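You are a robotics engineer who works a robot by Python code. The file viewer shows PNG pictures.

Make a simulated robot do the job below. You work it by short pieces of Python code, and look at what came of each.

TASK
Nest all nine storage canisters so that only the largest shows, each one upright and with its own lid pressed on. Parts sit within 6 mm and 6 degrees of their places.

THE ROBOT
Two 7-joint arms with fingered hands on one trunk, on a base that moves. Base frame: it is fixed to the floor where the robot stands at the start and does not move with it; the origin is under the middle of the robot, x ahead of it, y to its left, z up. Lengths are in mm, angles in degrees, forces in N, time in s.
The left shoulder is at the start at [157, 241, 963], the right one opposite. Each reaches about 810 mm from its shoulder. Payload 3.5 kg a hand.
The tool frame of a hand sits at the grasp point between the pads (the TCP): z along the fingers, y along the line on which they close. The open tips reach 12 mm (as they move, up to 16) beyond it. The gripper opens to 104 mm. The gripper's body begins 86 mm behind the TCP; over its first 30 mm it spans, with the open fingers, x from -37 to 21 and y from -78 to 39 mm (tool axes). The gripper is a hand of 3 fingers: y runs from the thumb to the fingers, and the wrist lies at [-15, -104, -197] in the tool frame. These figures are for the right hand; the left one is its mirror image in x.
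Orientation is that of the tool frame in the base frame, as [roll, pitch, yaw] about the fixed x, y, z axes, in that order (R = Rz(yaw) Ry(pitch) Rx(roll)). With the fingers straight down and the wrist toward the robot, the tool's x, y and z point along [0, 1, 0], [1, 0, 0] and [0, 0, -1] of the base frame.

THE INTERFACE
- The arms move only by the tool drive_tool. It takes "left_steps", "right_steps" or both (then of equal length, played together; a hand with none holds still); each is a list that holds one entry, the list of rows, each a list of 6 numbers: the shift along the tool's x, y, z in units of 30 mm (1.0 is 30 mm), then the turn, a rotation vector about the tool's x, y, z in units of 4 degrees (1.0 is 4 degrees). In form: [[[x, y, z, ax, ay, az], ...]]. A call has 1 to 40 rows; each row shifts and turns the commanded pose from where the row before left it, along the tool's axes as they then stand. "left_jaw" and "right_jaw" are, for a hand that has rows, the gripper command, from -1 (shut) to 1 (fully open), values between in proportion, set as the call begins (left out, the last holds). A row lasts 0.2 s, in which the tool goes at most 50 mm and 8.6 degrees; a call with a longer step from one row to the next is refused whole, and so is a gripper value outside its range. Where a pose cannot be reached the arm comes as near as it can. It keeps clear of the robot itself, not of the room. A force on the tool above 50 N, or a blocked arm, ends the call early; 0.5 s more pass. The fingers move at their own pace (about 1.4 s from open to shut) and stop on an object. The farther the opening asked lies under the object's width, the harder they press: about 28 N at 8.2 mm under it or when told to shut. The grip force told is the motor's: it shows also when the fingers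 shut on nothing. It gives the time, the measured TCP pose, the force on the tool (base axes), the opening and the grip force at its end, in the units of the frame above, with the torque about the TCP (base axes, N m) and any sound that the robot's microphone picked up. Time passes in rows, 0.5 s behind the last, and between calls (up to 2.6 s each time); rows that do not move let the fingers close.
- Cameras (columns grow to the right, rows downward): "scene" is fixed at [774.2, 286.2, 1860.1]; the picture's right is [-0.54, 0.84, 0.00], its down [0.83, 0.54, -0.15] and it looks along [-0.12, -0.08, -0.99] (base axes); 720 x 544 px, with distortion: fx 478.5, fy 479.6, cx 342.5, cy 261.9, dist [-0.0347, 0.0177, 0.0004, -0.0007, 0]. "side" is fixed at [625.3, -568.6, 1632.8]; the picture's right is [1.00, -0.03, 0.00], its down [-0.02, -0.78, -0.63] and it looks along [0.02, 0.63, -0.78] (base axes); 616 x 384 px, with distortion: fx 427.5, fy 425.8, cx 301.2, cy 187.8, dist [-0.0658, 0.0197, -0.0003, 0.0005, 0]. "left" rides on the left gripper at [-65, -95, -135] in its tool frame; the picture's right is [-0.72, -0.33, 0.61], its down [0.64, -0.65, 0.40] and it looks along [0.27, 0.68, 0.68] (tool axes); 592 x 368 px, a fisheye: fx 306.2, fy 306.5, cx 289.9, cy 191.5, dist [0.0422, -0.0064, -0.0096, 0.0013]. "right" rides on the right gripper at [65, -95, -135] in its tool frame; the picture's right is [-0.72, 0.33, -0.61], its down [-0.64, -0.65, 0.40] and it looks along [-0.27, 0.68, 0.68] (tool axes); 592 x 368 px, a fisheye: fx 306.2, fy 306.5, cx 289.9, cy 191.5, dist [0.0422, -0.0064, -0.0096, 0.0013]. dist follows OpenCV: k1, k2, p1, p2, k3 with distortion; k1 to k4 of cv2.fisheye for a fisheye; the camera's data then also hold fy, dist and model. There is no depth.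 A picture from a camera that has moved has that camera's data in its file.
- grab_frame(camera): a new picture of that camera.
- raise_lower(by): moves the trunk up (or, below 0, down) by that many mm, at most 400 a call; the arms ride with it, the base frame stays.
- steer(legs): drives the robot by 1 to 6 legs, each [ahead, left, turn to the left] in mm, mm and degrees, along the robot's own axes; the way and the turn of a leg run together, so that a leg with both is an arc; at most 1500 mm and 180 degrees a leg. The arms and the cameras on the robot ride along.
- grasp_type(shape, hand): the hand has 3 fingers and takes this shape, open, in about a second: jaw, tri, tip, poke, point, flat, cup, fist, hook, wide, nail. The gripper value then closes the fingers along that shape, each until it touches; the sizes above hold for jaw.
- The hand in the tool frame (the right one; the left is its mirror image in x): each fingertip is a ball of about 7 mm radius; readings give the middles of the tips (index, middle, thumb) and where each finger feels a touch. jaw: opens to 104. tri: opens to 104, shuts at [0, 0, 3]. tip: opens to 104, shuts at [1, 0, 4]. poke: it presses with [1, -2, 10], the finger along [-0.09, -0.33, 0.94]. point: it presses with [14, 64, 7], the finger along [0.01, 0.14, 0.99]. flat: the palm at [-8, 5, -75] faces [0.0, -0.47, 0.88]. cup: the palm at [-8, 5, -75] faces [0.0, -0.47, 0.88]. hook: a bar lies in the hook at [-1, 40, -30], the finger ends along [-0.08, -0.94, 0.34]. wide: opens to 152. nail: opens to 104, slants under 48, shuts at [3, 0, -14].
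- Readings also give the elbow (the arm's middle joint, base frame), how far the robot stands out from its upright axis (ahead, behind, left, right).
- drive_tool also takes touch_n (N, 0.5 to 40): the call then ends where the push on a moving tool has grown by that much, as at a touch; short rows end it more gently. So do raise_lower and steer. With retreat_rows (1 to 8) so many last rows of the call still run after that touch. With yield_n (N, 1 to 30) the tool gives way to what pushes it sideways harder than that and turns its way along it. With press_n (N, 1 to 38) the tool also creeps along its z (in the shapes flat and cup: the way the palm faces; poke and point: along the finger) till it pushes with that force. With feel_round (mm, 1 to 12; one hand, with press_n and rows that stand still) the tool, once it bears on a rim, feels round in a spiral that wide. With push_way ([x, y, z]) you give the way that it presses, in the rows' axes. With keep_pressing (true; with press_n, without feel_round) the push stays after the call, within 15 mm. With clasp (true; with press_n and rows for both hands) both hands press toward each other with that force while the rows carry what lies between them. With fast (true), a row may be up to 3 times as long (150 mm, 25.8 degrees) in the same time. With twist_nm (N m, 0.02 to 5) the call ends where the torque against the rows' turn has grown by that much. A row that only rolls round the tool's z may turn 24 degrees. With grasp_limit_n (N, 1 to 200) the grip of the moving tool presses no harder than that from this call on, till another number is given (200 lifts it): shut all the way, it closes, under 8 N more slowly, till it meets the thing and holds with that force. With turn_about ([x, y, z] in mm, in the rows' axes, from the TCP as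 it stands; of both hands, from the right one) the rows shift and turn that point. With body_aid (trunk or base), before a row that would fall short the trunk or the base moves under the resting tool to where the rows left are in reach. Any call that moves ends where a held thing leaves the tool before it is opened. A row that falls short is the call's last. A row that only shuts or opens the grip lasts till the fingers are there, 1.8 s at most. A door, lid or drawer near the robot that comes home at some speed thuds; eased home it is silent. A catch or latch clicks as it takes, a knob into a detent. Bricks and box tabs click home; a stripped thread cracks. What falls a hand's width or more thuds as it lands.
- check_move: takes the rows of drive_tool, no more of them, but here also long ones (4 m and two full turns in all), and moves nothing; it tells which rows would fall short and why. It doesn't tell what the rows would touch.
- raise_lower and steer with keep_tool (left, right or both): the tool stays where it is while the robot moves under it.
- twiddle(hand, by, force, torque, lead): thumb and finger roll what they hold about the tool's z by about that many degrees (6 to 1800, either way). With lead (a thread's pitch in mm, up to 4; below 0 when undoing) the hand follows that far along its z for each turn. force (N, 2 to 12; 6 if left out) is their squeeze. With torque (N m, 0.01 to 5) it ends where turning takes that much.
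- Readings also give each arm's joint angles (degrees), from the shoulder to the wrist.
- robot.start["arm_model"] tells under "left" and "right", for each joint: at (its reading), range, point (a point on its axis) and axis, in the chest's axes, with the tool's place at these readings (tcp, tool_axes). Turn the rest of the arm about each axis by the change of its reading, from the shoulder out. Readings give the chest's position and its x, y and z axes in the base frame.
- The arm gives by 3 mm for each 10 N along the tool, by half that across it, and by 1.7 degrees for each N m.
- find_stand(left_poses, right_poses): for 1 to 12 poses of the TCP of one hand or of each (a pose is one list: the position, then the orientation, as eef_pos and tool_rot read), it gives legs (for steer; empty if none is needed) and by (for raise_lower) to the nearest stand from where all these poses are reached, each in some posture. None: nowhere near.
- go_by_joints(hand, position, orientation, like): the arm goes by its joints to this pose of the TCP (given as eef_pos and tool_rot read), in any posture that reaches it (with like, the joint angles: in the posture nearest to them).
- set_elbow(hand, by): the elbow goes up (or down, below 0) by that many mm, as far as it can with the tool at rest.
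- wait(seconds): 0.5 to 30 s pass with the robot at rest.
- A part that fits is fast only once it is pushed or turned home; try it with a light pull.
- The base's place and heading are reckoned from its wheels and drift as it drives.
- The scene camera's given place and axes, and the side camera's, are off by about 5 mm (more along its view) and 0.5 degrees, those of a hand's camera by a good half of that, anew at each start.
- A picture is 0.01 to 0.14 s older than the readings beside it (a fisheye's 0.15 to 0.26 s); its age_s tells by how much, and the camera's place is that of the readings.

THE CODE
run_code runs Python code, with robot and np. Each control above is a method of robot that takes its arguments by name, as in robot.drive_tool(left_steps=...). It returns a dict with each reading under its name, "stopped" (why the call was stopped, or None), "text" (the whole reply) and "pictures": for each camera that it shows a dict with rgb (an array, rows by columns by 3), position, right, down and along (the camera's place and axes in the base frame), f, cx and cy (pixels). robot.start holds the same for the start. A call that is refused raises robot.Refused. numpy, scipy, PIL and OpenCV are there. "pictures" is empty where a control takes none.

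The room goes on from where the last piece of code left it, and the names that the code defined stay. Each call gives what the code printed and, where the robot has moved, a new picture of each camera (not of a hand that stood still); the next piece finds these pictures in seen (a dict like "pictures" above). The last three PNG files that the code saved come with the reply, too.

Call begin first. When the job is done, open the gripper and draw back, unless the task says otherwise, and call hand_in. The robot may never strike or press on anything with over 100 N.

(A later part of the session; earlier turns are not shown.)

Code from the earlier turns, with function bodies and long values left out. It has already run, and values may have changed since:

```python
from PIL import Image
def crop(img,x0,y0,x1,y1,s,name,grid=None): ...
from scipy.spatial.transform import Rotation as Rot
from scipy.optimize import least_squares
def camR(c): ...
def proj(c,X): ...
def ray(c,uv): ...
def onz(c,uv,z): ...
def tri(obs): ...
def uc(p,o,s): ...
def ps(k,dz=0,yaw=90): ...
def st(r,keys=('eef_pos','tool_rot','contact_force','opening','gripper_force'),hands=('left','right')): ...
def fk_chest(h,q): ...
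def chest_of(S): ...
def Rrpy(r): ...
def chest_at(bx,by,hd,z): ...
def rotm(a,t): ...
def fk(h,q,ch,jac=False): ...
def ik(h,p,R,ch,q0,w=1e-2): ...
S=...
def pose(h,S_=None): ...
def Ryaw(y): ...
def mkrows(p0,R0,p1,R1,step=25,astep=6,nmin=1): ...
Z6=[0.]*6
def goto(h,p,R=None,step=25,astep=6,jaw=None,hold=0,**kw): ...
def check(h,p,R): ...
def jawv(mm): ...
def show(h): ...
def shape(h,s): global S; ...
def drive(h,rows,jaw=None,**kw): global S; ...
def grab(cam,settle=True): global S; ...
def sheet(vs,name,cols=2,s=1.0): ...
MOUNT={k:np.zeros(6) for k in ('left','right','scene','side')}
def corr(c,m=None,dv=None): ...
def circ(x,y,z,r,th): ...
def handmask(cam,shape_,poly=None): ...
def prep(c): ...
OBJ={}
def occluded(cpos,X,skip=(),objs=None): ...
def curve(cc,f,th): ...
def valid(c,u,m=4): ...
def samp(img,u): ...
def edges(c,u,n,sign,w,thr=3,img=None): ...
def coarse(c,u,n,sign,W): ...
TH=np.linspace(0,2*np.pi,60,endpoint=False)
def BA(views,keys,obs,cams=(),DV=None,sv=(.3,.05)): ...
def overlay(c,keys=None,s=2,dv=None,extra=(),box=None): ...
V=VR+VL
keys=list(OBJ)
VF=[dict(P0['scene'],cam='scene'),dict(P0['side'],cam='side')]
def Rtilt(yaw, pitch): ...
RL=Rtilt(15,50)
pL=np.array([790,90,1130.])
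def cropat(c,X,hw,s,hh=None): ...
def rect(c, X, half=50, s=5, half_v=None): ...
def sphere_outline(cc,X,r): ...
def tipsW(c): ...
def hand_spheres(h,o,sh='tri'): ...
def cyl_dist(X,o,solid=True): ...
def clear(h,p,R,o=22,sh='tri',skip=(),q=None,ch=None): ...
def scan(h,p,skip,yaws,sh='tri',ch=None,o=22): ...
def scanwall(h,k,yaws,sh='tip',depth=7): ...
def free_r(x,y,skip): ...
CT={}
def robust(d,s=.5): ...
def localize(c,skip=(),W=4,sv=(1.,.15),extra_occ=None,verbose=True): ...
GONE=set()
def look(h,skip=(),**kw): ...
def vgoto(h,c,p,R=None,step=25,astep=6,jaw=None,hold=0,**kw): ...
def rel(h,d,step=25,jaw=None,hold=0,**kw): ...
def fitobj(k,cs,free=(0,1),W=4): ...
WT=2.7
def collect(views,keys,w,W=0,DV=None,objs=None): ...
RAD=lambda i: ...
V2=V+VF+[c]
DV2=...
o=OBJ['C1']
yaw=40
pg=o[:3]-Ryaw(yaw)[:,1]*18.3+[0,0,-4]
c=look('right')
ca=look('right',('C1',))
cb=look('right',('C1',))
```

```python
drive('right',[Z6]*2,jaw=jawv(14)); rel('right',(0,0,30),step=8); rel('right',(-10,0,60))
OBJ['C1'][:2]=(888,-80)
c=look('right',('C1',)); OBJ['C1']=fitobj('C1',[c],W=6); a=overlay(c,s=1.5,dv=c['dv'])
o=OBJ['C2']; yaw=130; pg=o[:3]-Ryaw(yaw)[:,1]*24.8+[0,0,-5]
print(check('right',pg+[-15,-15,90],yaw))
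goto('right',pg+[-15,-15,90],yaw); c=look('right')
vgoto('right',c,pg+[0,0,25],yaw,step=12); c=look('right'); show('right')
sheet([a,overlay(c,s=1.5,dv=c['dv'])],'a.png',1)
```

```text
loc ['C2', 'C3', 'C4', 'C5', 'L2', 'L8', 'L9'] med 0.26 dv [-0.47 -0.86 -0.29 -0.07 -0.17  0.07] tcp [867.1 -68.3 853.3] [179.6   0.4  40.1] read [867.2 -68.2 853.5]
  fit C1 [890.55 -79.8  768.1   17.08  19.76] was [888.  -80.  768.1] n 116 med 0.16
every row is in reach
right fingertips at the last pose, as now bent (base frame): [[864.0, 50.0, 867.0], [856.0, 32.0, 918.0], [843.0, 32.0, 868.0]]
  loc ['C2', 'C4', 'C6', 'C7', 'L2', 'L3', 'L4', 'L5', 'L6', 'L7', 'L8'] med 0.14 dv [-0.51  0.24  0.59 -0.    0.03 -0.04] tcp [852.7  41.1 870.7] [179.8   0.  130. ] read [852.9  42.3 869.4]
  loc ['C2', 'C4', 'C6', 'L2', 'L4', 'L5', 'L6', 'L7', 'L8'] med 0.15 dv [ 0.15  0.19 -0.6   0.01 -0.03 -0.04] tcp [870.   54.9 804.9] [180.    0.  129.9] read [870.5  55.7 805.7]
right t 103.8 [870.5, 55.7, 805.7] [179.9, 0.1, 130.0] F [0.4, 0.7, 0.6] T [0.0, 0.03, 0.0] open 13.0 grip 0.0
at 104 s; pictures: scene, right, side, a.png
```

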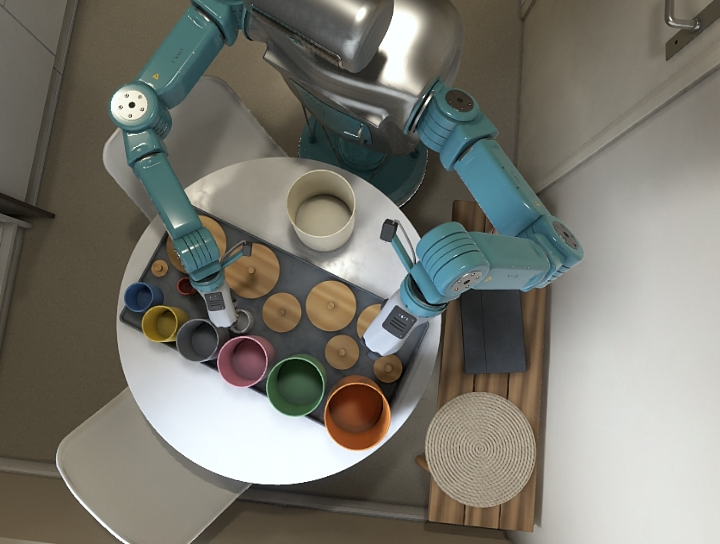

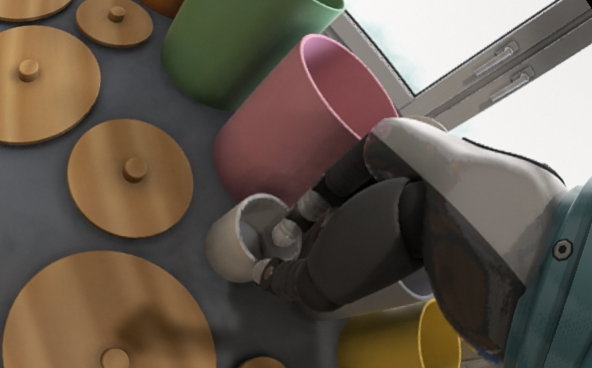

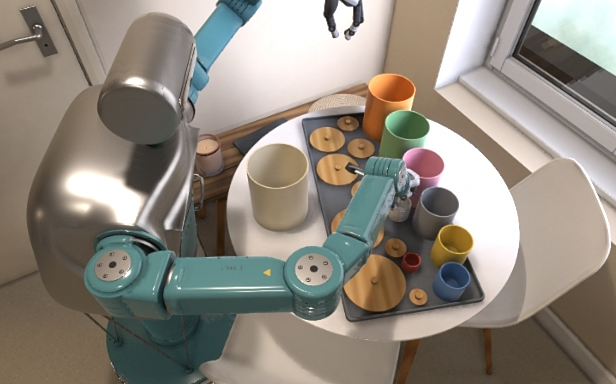

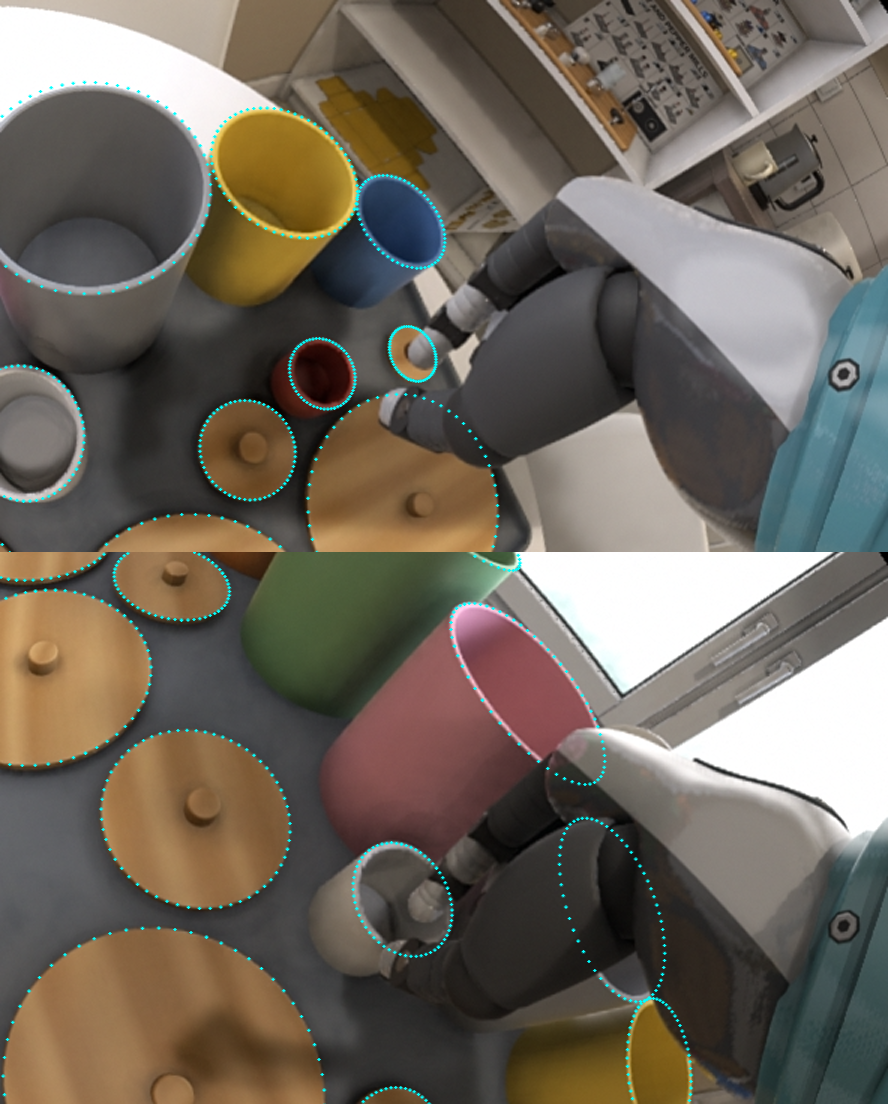

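```python
R=Rtilt(130,8)
vgoto('right',c,pg+[0,0,12],R,step=6,astep=3); c=look('right')
vgoto('right',c,pg,R,step=4,touch_n=3); show('right')
stp=S['stopped']; c=look('right')
if not stp:
    drive('right',[Z6]*2,jaw=-1,grasp_limit_n=8); show('right'); print(S['right_fingertips'],S.get('right_touch'))
    c1=look('right',('C2',))
    rel('right',(0,0,7),step=3); show('right'); c2=look('right',('C2',))
    sheet([cropat(x,x['vis'][0],70,3.5) for x in (c,c1,c2)],'a.png',3)
```

```text
loc ['C2', 'C4', 'C6', 'C7', 'L4', 'L5', 'L6', 'L7', 'L8'] med 0.17 dv [-0.53  0.12  1.69 -0.02  0.06 -0.  ] tcp [868.5  54.6 792. ] [172.3   0.1 129.9] read [869.6  55.3 791.7]
right t 106.1 [868.8, 57.4, 780.7] [171.7, -0.4, 129.8] F [-0.5, -0.6, 1.0] T [-0.01, -0.02, 0.0] open 13.0 grip 0.0
  loc ['C2', 'C6', 'L4', 'L5', 'L7', 'L8'] med 0.18 dv [ 0.16  0.64 -0.25  0.04  0.04  0.04] tcp [868.3  55.8 779.9] [171.8  -0.4 129.9] read [868.9  57.3 780.8]
right t 107.9 [868.9, 57.2, 780.9] [171.7, -0.4, 129.8] F [-0.1, -0.4, -0.3] T [-0.04, -0.02, 0.0] open 0.0 grip 8.0
[[2.1, 3.5, 3.9], [-8.8, -3.3, -50.9], [0.0, -8.0, 3.5]] [[1.4, 0.3, 4.2], None, [0.7, -3.3, 3.1]]
  loc ['C6', 'L4', 'L5', 'L7', 'L8'] med 0.17 dv [ 0.14  0.67 -0.24  0.03  0.03  0.04] tcp [868.3  55.8 779.9] [171.7  -0.4 129.9] read [868.9  57.3 780.9]
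right t 109.4 [868.4, 57.6, 789.5] [171.7, -0.3, 130.0] F [-0.6, -0.4, -0.4] T [-0.01, 0.02, 0.0] open 0.0 grip 7.9
  loc ['C6', 'C7', 'L4', 'L5', 'L6', 'L7', 'L8'] med 0.15 dv [-1.36 -0.5   0.54  0.01  0.09 -0.13] tcp [868.3  56.9 787.6] [171.8  -0.4 129.9] read [868.5  57.5 789.5]
at 110 s; pictures: scene, right, side, a.png
```

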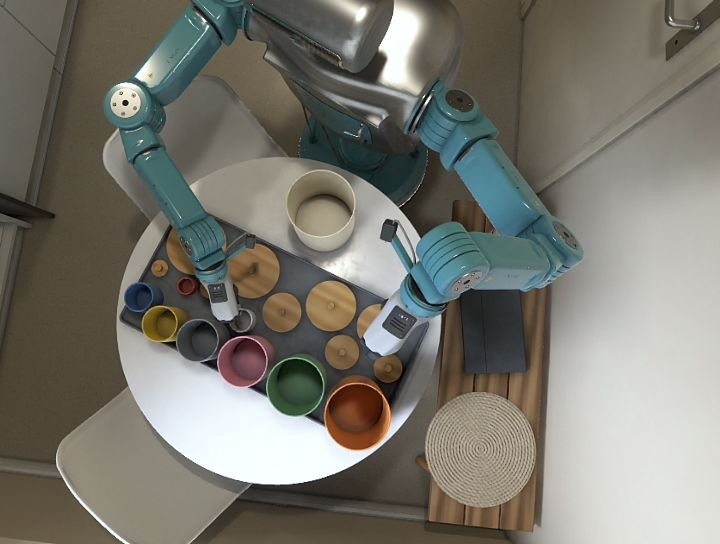

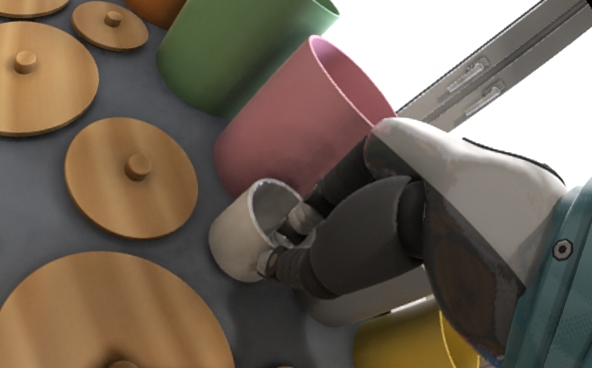

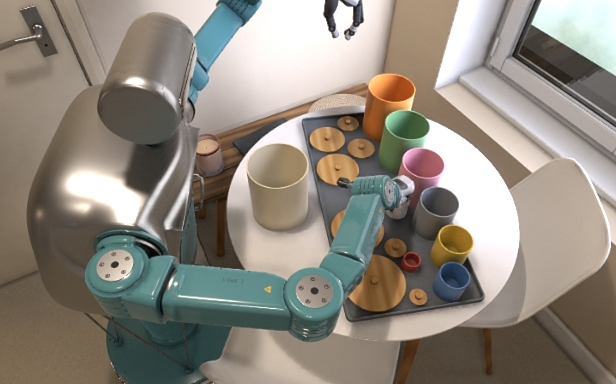

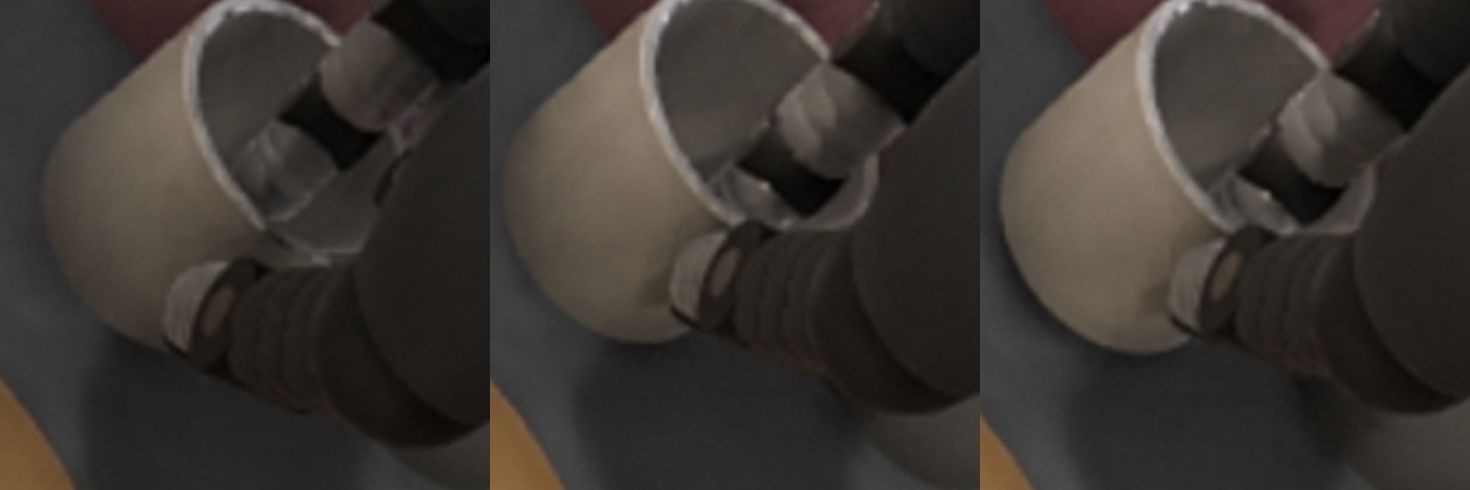

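```python
def can_model(x,y,z,i,tx=0,ty=0,H=None):
    H=H or 28.3+17.75*(i-1); R=Rot.from_rotvec(np.radians([tx,ty,0])).as_matrix()
    return [np.array([x,y,z])+circ(0,0,dz,RAD(i),TH)@R.T for dz in (0,-H)]
old=OBJ['C2'].copy(); OBJ['C2'][2]+=7.7
o=fitobj('C2',[c2],W=9); OBJ['C2']=old
Image.fromarray(overlay(c2,[],6,dv=c2['dv'],extra=can_model(*o[:3],2),box=(190,160,340,300))).save('a.png')
```

```text
no obs C2
Traceback (most recent call last):
  File "code29", line 7, in <module>
    Image.fromarray(overlay(c2,[],6,dv=c2['dv'],extra=can_model(*o[:3],2),box=(190,160,340,300))).save('a.png')
                                                                 ~^^^^
TypeError: 'NoneType' object is not subscriptable
at 110 s; pictures: none, as the robot has not moved
```

```python
o=OBJ['C2']
Image.fromarray(overlay(c2,[],7,dv=c2['dv'],extra=can_model(o[0],o[1],o[2]+7.7,2),box=(190,160,340,300))).save('a.png')
Image.fromarray(overlay(c,[],7,dv=c['dv'],extra=can_model(o[0],o[1],o[2],2),box=(190,160,340,300))).save('b.png')
```

```text
at 110 s; pictures: a.png, b.png
```

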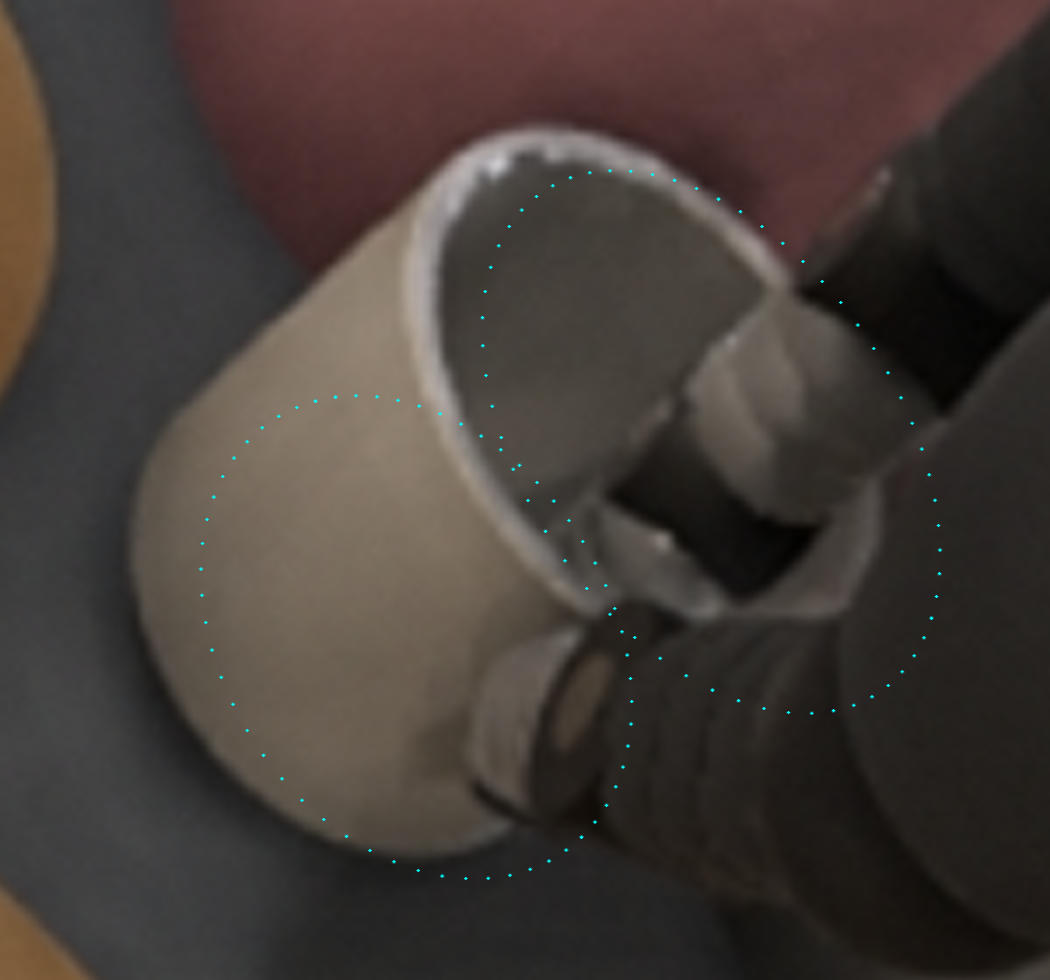

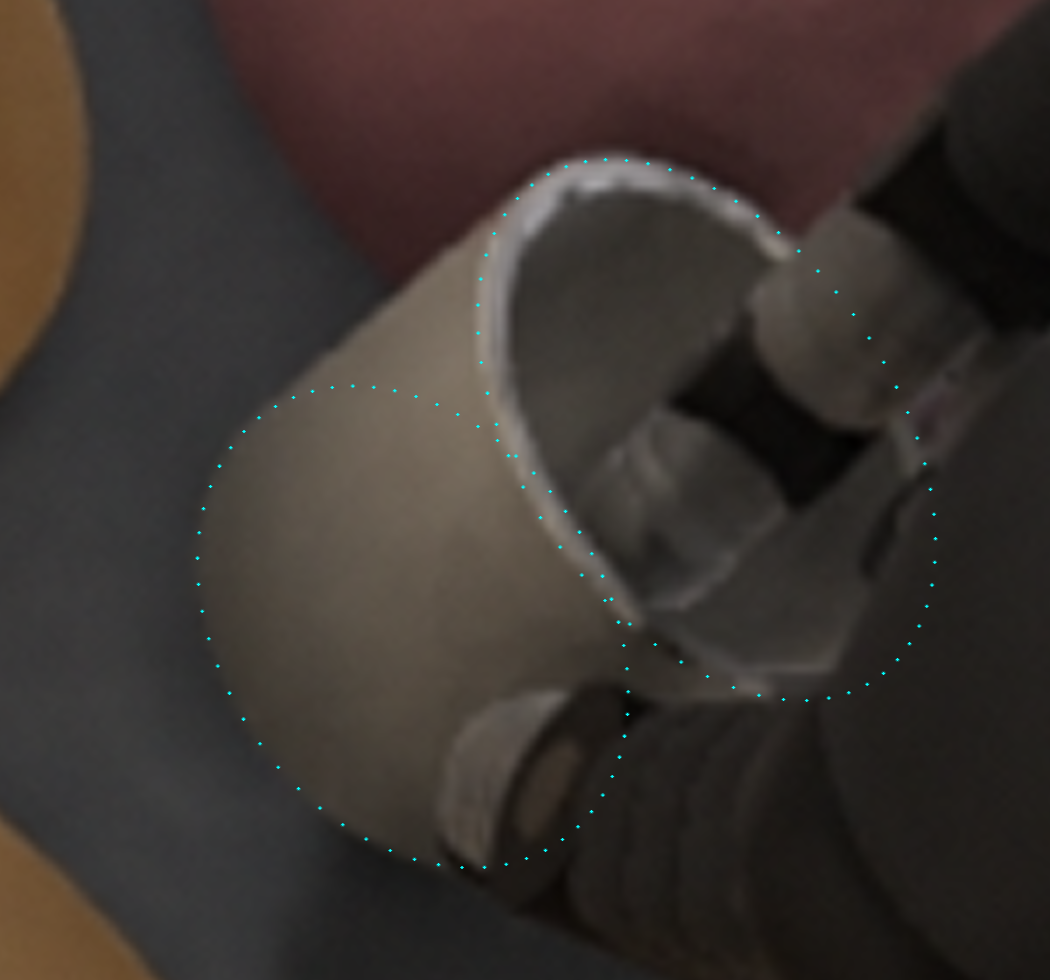

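```python
THF=np.linspace(0,2*np.pi,720,endpoint=False)
def dist2curve(U,P): return np.array([np.linalg.norm(U-p,axis=1).min() for p in P])
rim=[uc(p,(190,160),7) for p in [(405,270),(440,175),(545,127),(680,178),(785,272),(470,495),(560,590),(882,510)]]
bot=[uc(p,(190,160),7) for p in [(132,550),(175,700),(300,825),(420,855)]]
def f(x):
    R=Rot.from_rotvec(np.radians([x[3],x[4],0])).as_matrix()
    a,b=[proj(c2['cc'],x[:3]+circ(0,0,dz,RAD(2),THF)@R.T) for dz in (0,-46)]
    return np.r_[dist2curve(a,rim),dist2curve(b,bot),(x[2]-793)*.5]
s=least_squares(f,[884,76,793,0,0],diff_step=1e-4,x_scale=1); print(s.x.round(1),s.fun.round(1))
x=s.x; R=Rot.from_rotvec(np.radians([x[3],x[4],0])).as_matrix(); print('bottom',x[:3]+R@[0,0,-46])
```

```text
[881.7  76.1 793.1  -1.1   0.4] [0.1 0.2 0.4 0.2 0.1 0.5 0.4 0.1 0.1 0.1 0.1 0.2 0.1]
bottom [881.34231664  75.26994454 747.12954597]
at 110 s; pictures: none, as the robot has not moved
```

```python
rel('right',(0,0,3),step=3)
rel('right',(-8,-51.5,0),step=8); ca=look('right',('C2',))
rel('right',(0,0,-11),step=1.5,touch_n=1.5); show('right'); cb=look('right',('C2',))
Image.fromarray(overlay(cb,None,3,dv=cb['dv'],extra=can_model(873,24,785.4,2),box=(60,100,400,368))).save('a.png')
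```

```text
loc ['C1', 'C3', 'C6', 'L2', 'L4', 'L5', 'L7', 'L8'] med 0.17 dv [-0.25 -0.    0.12 -0.03  0.11 -0.04] tcp [861.5   6.3 790.6] [171.8  -0.4 130. ] read [862.2   5.  791.9]
right t 115.2 [861.7, 6.3, 779.9] [171.7, -0.4, 129.8] F [0.5, -1.3, 0.3] T [-0.01, -0.02, 0.01] open 0.0 grip 8.4
  loc ['C1', 'C3', 'C6', 'L2', 'L4', 'L5', 'L7', 'L8'] med 0.14 dv [-0.16 -0.33 -1.2  -0.01  0.12 -0.04] tcp [860.9   6.1 779.4] [171.8  -0.4 130. ] read [861.6   6.3 779.9]
at 116 s; pictures: scene, right, side, a.png
```

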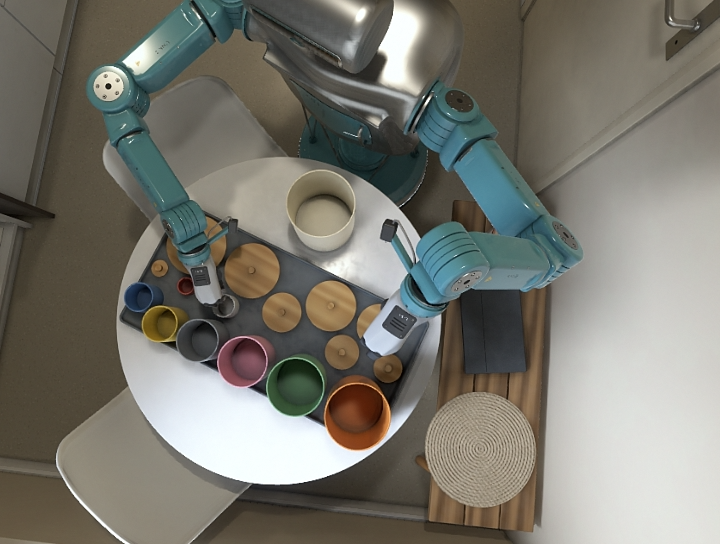

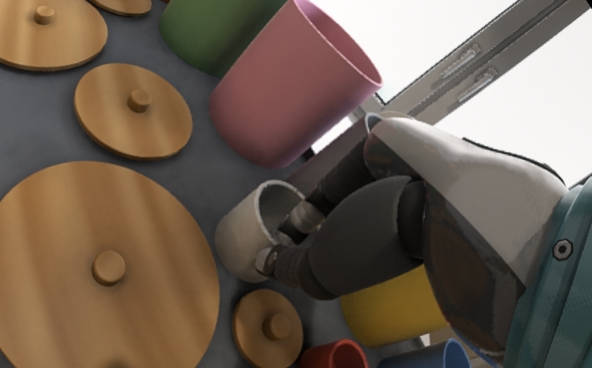

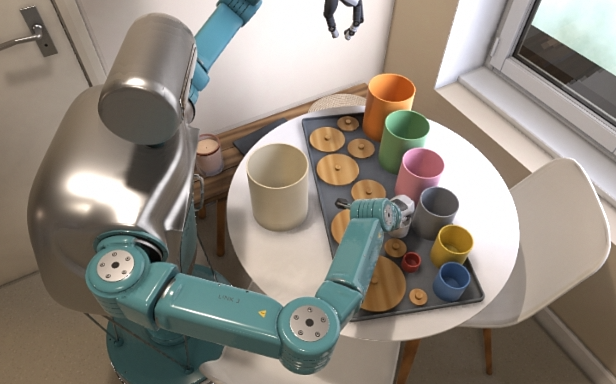

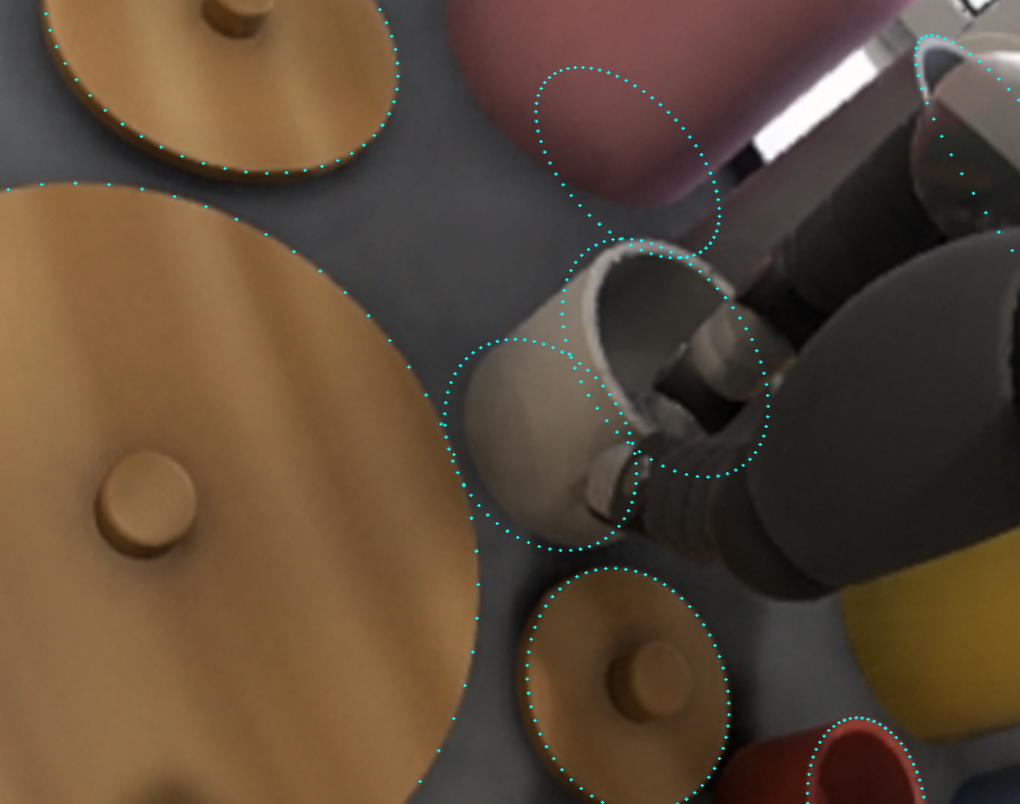

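```python
rel('right',(-4,0,0.3),step=2)
drive('right',[Z6]*2,jaw=jawv(14)); rel('right',(0,0,30),step=8)
goto('right',(850,-20,870),130); OBJ['C2'][:2]=(874,25)
cs=[look('right',('C2','C1'))]
goto('right',(860,-110,860),100); cs.append(look('right',('C2','C1')))
shape('right','tri'); drive('right',[Z6],jaw=jawv(22))
goto('right',(880,-170,850),60); cs.append(look('right',('C2','C1')))
goto('right',(875,-160,835),30); cs.append(look('right',('C2','C1')))
for k in ('C2','C1'): OBJ[k]=fitobj(k,cs,free=(0,1),W=7); fitobj(k,cs,free=(0,1,2))
fitobj('L1',cs); fitobj('L2',cs)
sheet([overlay(x,s=1.3,dv=x['dv']) for x in cs],'a.png')
```

```text
loc ['C3', 'C4', 'C5', 'C6', 'C7', 'L2', 'L4', 'L5', 'L6', 'L7', 'L8', 'L9'] med 0.14 dv [-0.84  0.42 -0.53 -0.01  0.01  0.02] tcp [849.2 -19.7 870.9] [-179.8    0.3  130.4] read [850.  -18.3 871. ]
  loc ['C4', 'C5', 'L1', 'L2', 'L5', 'L8', 'L9'] med 0.12 dv [-1.34  0.76  0.45  0.08  0.07 -0.  ] tcp [ 859.2 -109.9  858.5] [179.9  -0.  100.3] read [ 859.1 -108.9  857.8]
  loc ['C3', 'C4', 'C5', 'L1', 'L2', 'L9'] med 0.18 dv [ 0.68 -0.24 -0.81 -0.05 -0.08  0.05] tcp [ 880.  -170.3  851.2] [-179.9   -0.1   59.8] read [ 879.6 -170.6  851.9]
  loc ['C3', 'C4', 'L1', 'L2', 'L9'] med 0.21 dv [-0.98 -0.15 -1.01  0.01 -0.03 -0.02] tcp [ 875.6 -161.3  835.1] [179.5   0.4  30.2] read [ 874.4 -160.6  835.2]
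  fit C2 [873.56  23.18 785.37  23.47  26.2 ] was [874.    25.   785.37] n 240 med 0.2
  fit C2 [873.03  22.86 786.34  23.47  26.2 ] was [873.56  23.18 785.37] n 239 med 0.17
  fit C1 [890.4  -79.85 768.1   17.08  19.76] was [890.55 -79.8  768.1 ] n 453 med 0.2
  fit C1 [890.36 -79.83 768.24  17.08  19.76] was [890.4  -79.85 768.1 ] n 454 med 0.2
  fit L1 [ 893.07 -163.3   747.25   19.82] was [ 893.01 -163.37  747.25] n 155 med 0.14
  fit L2 [862.81 -34.3  747.07  26.21] was [862.85 -34.29 747.07] n 192 med 0.1
at 130 s; pictures: scene, right, side, a.png
```

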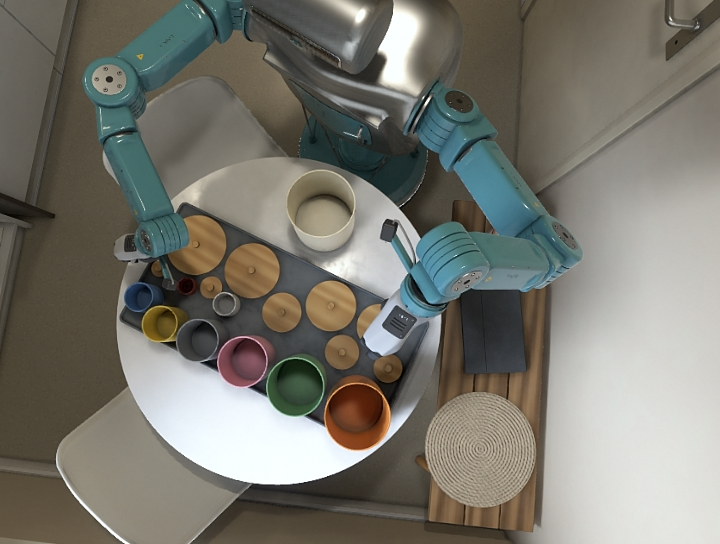

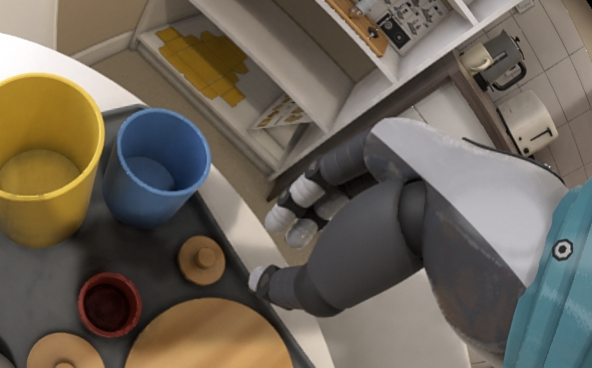

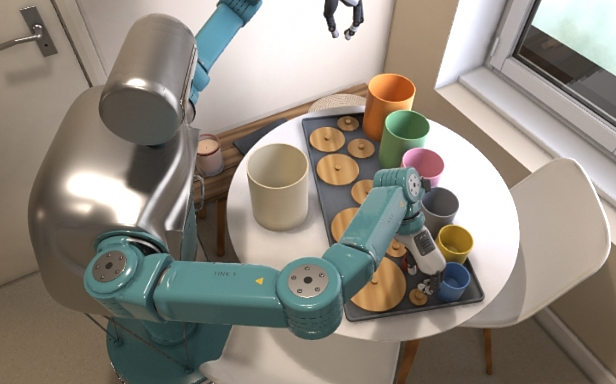

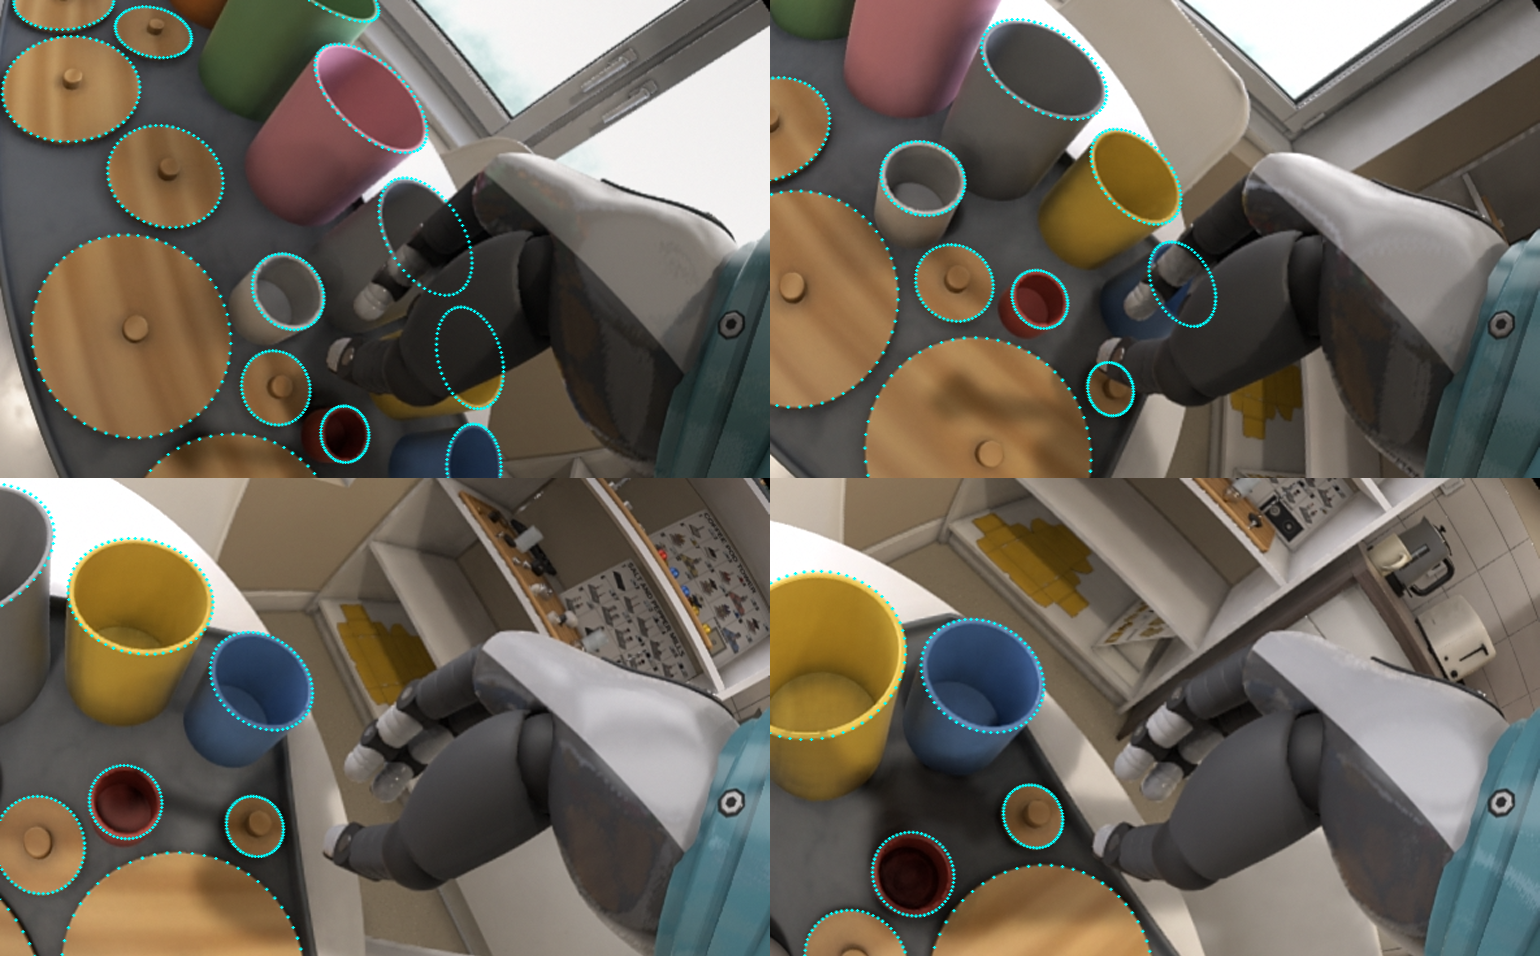

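```python
yaw=30; o=OBJ['L1']; pg=o[:3]-Ryaw(yaw)[:,1]*1.8+[0,0,11]
c=cs[-1]
vgoto('right',c,pg+[0,0,25],yaw,step=15,jaw=jawv(19)); c=look('right')
vgoto('right',c,pg+[0,0,12],yaw,step=6); c=look('right'); a=c
vgoto('right',c,pg+[0,0,3],yaw,step=4,touch_n=2); show('right'); c=look('right'); b=c
vgoto('right',c,pg+[0,0,-2.5],yaw,step=.6,touch_n=1.5); show('right'); c=look('right'); print(S['right_fingertips'],S.get('right_touch'),S['right_mean force'])
sheet([cropat(x,x['vis'][0],60,4) for x in (a,b,c)],'a.png',3)
```

```text
loc ['C1', 'C3', 'C4', 'L1', 'L9'] med 0.34 dv [ 0.64  0.03 -0.58 -0.02 -0.12  0.02] tcp [ 892.5 -161.2  782.9] [-179.9   -0.    30.2] read [ 893.  -161.5  783.3]
  loc ['C1', 'C3', 'C4', 'L1', 'L9'] med 0.38 dv [-0.13 -0.35  0.41  0.08 -0.11  0.09] tcp [ 892.5 -160.9  770.8] [-179.9   -0.1   29.7] read [ 892.  -160.8  771.5]
right t 134.5 [891.7, -163.0, 760.4] [-179.9, 0.0, 30.2] F [-0.5, -0.6, -0.6] T [-0.01, 0.01, 0.01] open 19.6 grip 0.1
  loc ['C1', 'C3', 'C4', 'L1', 'L9'] med 0.37 dv [ 0.54 -0.35 -0.82  0.11 -0.12  0.03] tcp [ 891.9 -162.7  760.5] [-179.9    0.    30.1] read [ 891.7 -163.   760.4]
   !! stopped in row 8 (right hand): the force on the tool changed by as much as was asked; the commanded pose now lies on the row's line, as far along as the tool got ["stopped in row 8 (right hand): the force on the tool changed by as much as was asked; the commanded pose now lies on the row's line, as far along as the tool got"]
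right t 137.2 [891.4, -160.9, 757.0] [-179.9, -0.1, 30.2] F [0.1, -0.1, 0.6] T [-0.02, 0.01, 0.03] open 19.6 grip 0.0
  loc ['C1', 'C3', 'C4', 'L1', 'L9'] med 0.37 dv [-0.17 -0.45 -0.05  0.04 -0.09  0.15] tcp [ 892.3 -161.6  757. ] [-179.8   -0.    30.1] read [ 891.5 -160.9  757. ]
[[8.9, 17.3, 3.4], [-8.8, 16.9, 4.6], [-0.7, -17.9, 3.3]] None [0.27, -0.19, 0.72]
at 138 s; pictures: scene, right, side, a.png
```

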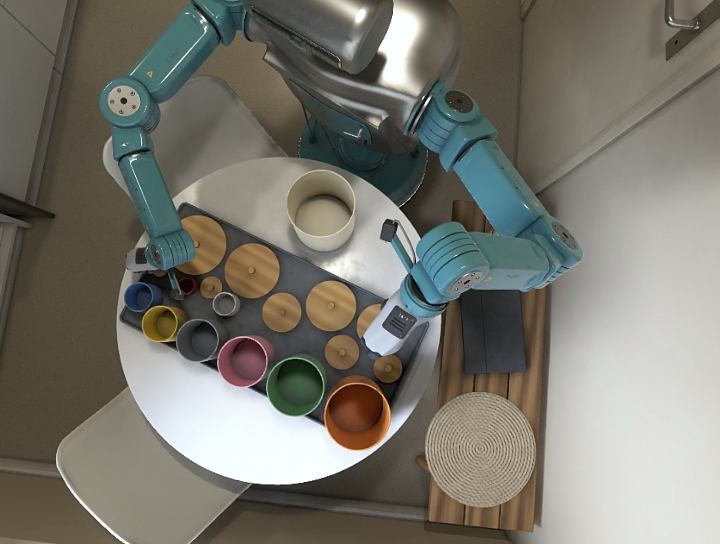

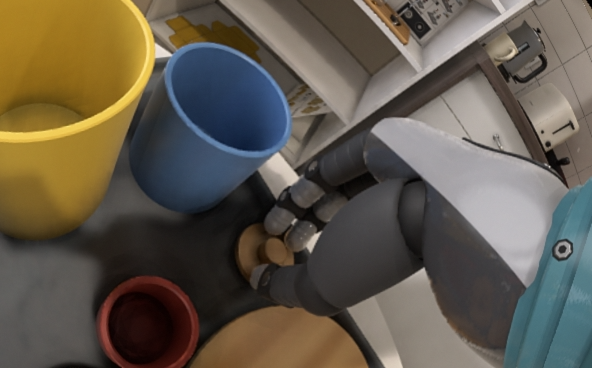

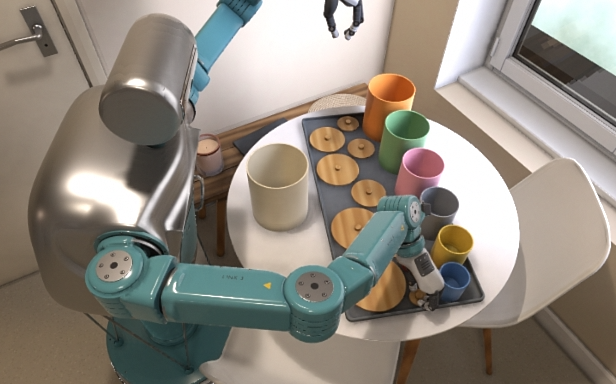

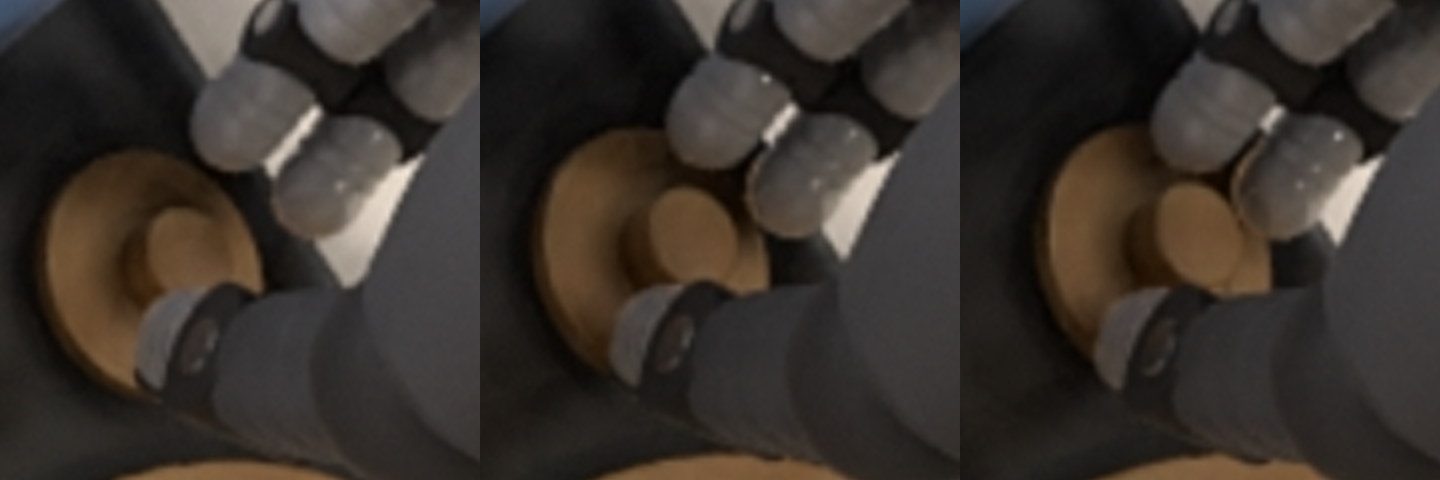

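```python
def info(h): print('   tips',S[h+'_fingertips'],'touch',S.get(h+'_touch'),'meanF',S.get(h+'_mean force'))
drive('right',[Z6]*2,jaw=-1,grasp_limit_n=12); show('right'); info('right')
c1=look('right',('L1',))
rel('right',(0,0,6),step=2); show('right'); info('right'); c2=look('right',('L1',))
rel('right',(0,0,25),step=6); show('right'); info('right'); c3=look('right',('L1',))
sheet([cropat(x,x['vis'][0],60,4) for x in (c1,c2,c3)],'a.png',3)
```

```text
right t 138.8 [891.5, -161.8, 756.8] [-179.9, -0.1, 30.2] F [-0.8, 0.6, 1.5] T [-0.02, -0.02, -0.03] open 9.5 grip 11.9
   tips [[8.9, 12.3, 4.0], [-8.8, 9.9, 3.6], [0.8, -9.6, 1.8]] touch [[5.6, 9.0, 4.4], [-5.3, 7.8, 4.7], [0.6, -4.8, 3.7]] meanF [0.02, -0.12, 0.65]
  loc ['C1', 'C3', 'C4', 'L9'] med 0.41 dv [ 0.08  0.17 -0.33  0.09 -0.03  0.12] tcp [ 891.8 -160.9  757.1] [-179.9   -0.    30.2] read [ 891.5 -162.   756.7]
right t 140.3 [890.7, -160.4, 763.7] [-179.9, -0.1, 30.2] F [-0.4, -1.2, 0.1] T [0.0, -0.03, -0.01] open 7.0 grip 12.3
   tips [[8.6, 11.3, 3.8], [-8.9, 9.2, 3.2], [1.4, -11.1, 2.5]] touch [[5.6, 8.1, 3.3], [-4.7, 6.6, 5.4], [0.9, -5.9, 3.5]] meanF None
  loc ['C1', 'C3', 'C4', 'L9'] med 0.39 dv [-0.33 -0.45  0.06  0.08  0.    0.09] tcp [ 890.9 -161.2  763.2] [-179.9   -0.1   30.2] read [ 890.8 -160.5  763.8]
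right t 142.3 [890.6, -161.1, 788.5] [-179.8, -0.1, 30.2] F [0.5, -0.6, 0.8] T [-0.01, -0.02, -0.02] open 7.0 grip 11.8
   tips [[7.7, 11.7, 4.2], [-9.2, 8.8, 4.0], [-0.1, -11.1, 3.0]] touch [[5.2, 7.5, 3.2], [-5.3, 5.5, 4.6], [0.4, -6.3, 4.5]] meanF None
  loc ['C1', 'C3', 'C4', 'L9'] med 0.37 dv [-0.17  0.22  0.19 -0.11  0.03  0.02] tcp [ 891.  -161.5  788.7] [-179.8   -0.2   30.2] read [ 890.6 -161.1  788.7]
at 143 s; pictures: scene, right, side, a.png
```

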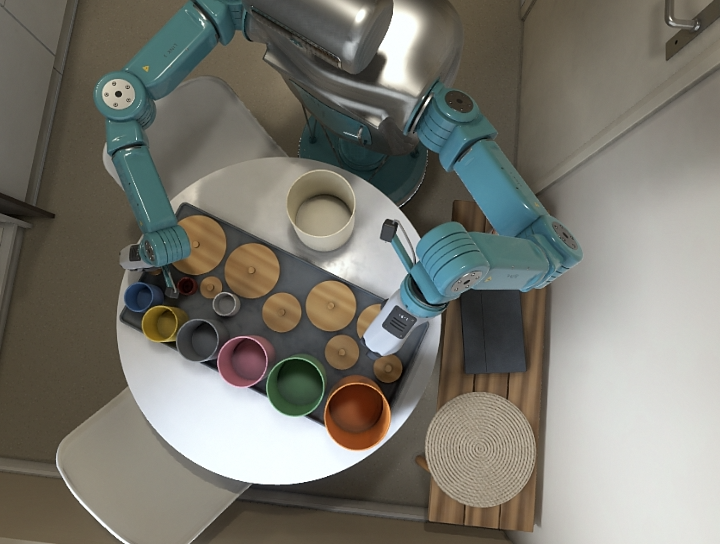

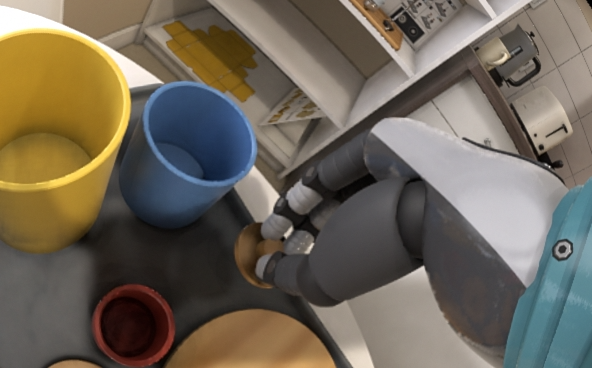

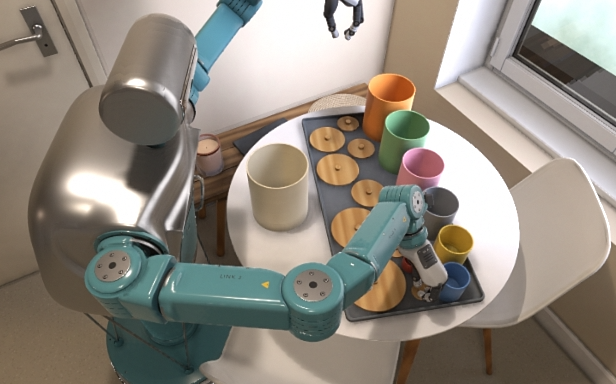

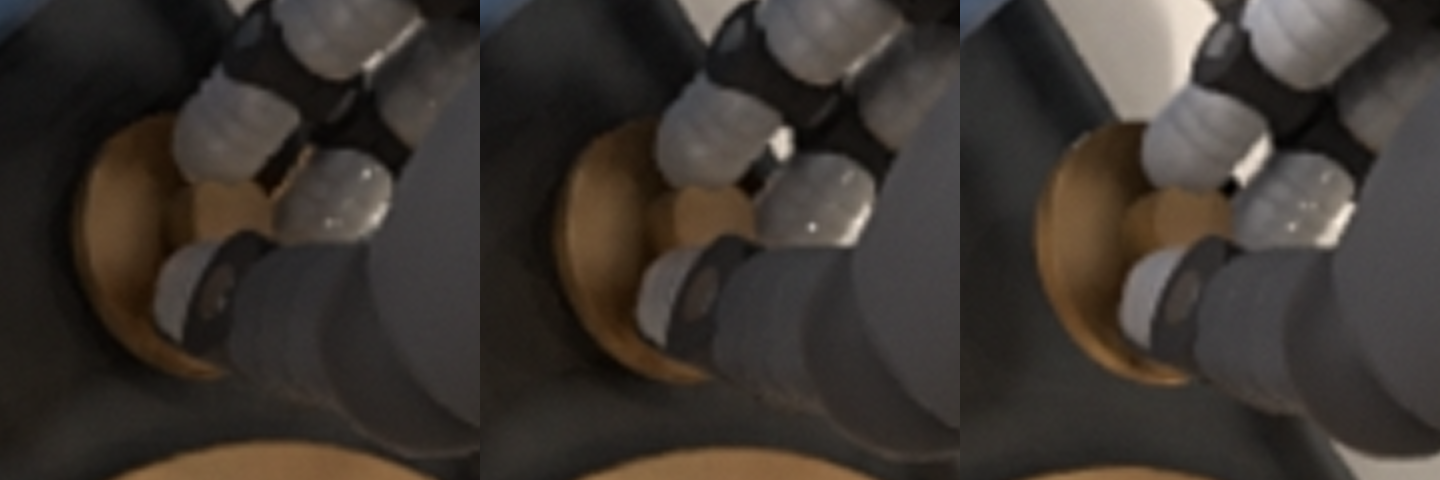

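```python
GONE.add('L1')
goto('right',(850,-140,900),50,step=20)
goto('right',(735,-10,1120),90,step=25)
goto('left',pL+[0,20,0],RL); show('left'); show('right')
cl=grab('left'); cr=grab('right',False); info('right')
p,R=pose('right')
Image.fromarray(np.hstack([rect(cl,p+[0,0,-5],35,10),rect(cr,p+[0,0,-5],35,10)])).save('a.png')
print(corr(cl)['position'],p)
```

```text
left t 151.0 [791.1, 109.4, 1129.6] [129.8, 0.0, 15.2] F [0.0, -0.2, -0.7] T [0.02, 0.0, -0.01] open 11.1 grip 0.1
right t 151.0 [732.2, -8.6, 1119.9] [179.9, 0.1, 89.9] F [0.3, -0.6, -0.4] T [-0.01, -0.03, 0.01] open 8.0 grip 12.2
   tips [[8.8, 10.7, 3.7], [-9.2, 8.8, 4.0], [0.9, -11.6, 1.9]] touch [[5.1, 8.2, 3.5], [-4.5, 5.7, 5.2], [-0.7, -6.1, 3.9]] meanF [-0.1, 0.23, -0.06]
[ 687.98249378  249.62488207 1145.80873442] [ 732.3   -8.7 1119.8]
at 151 s; pictures: scene, right, left, side, a.png
```

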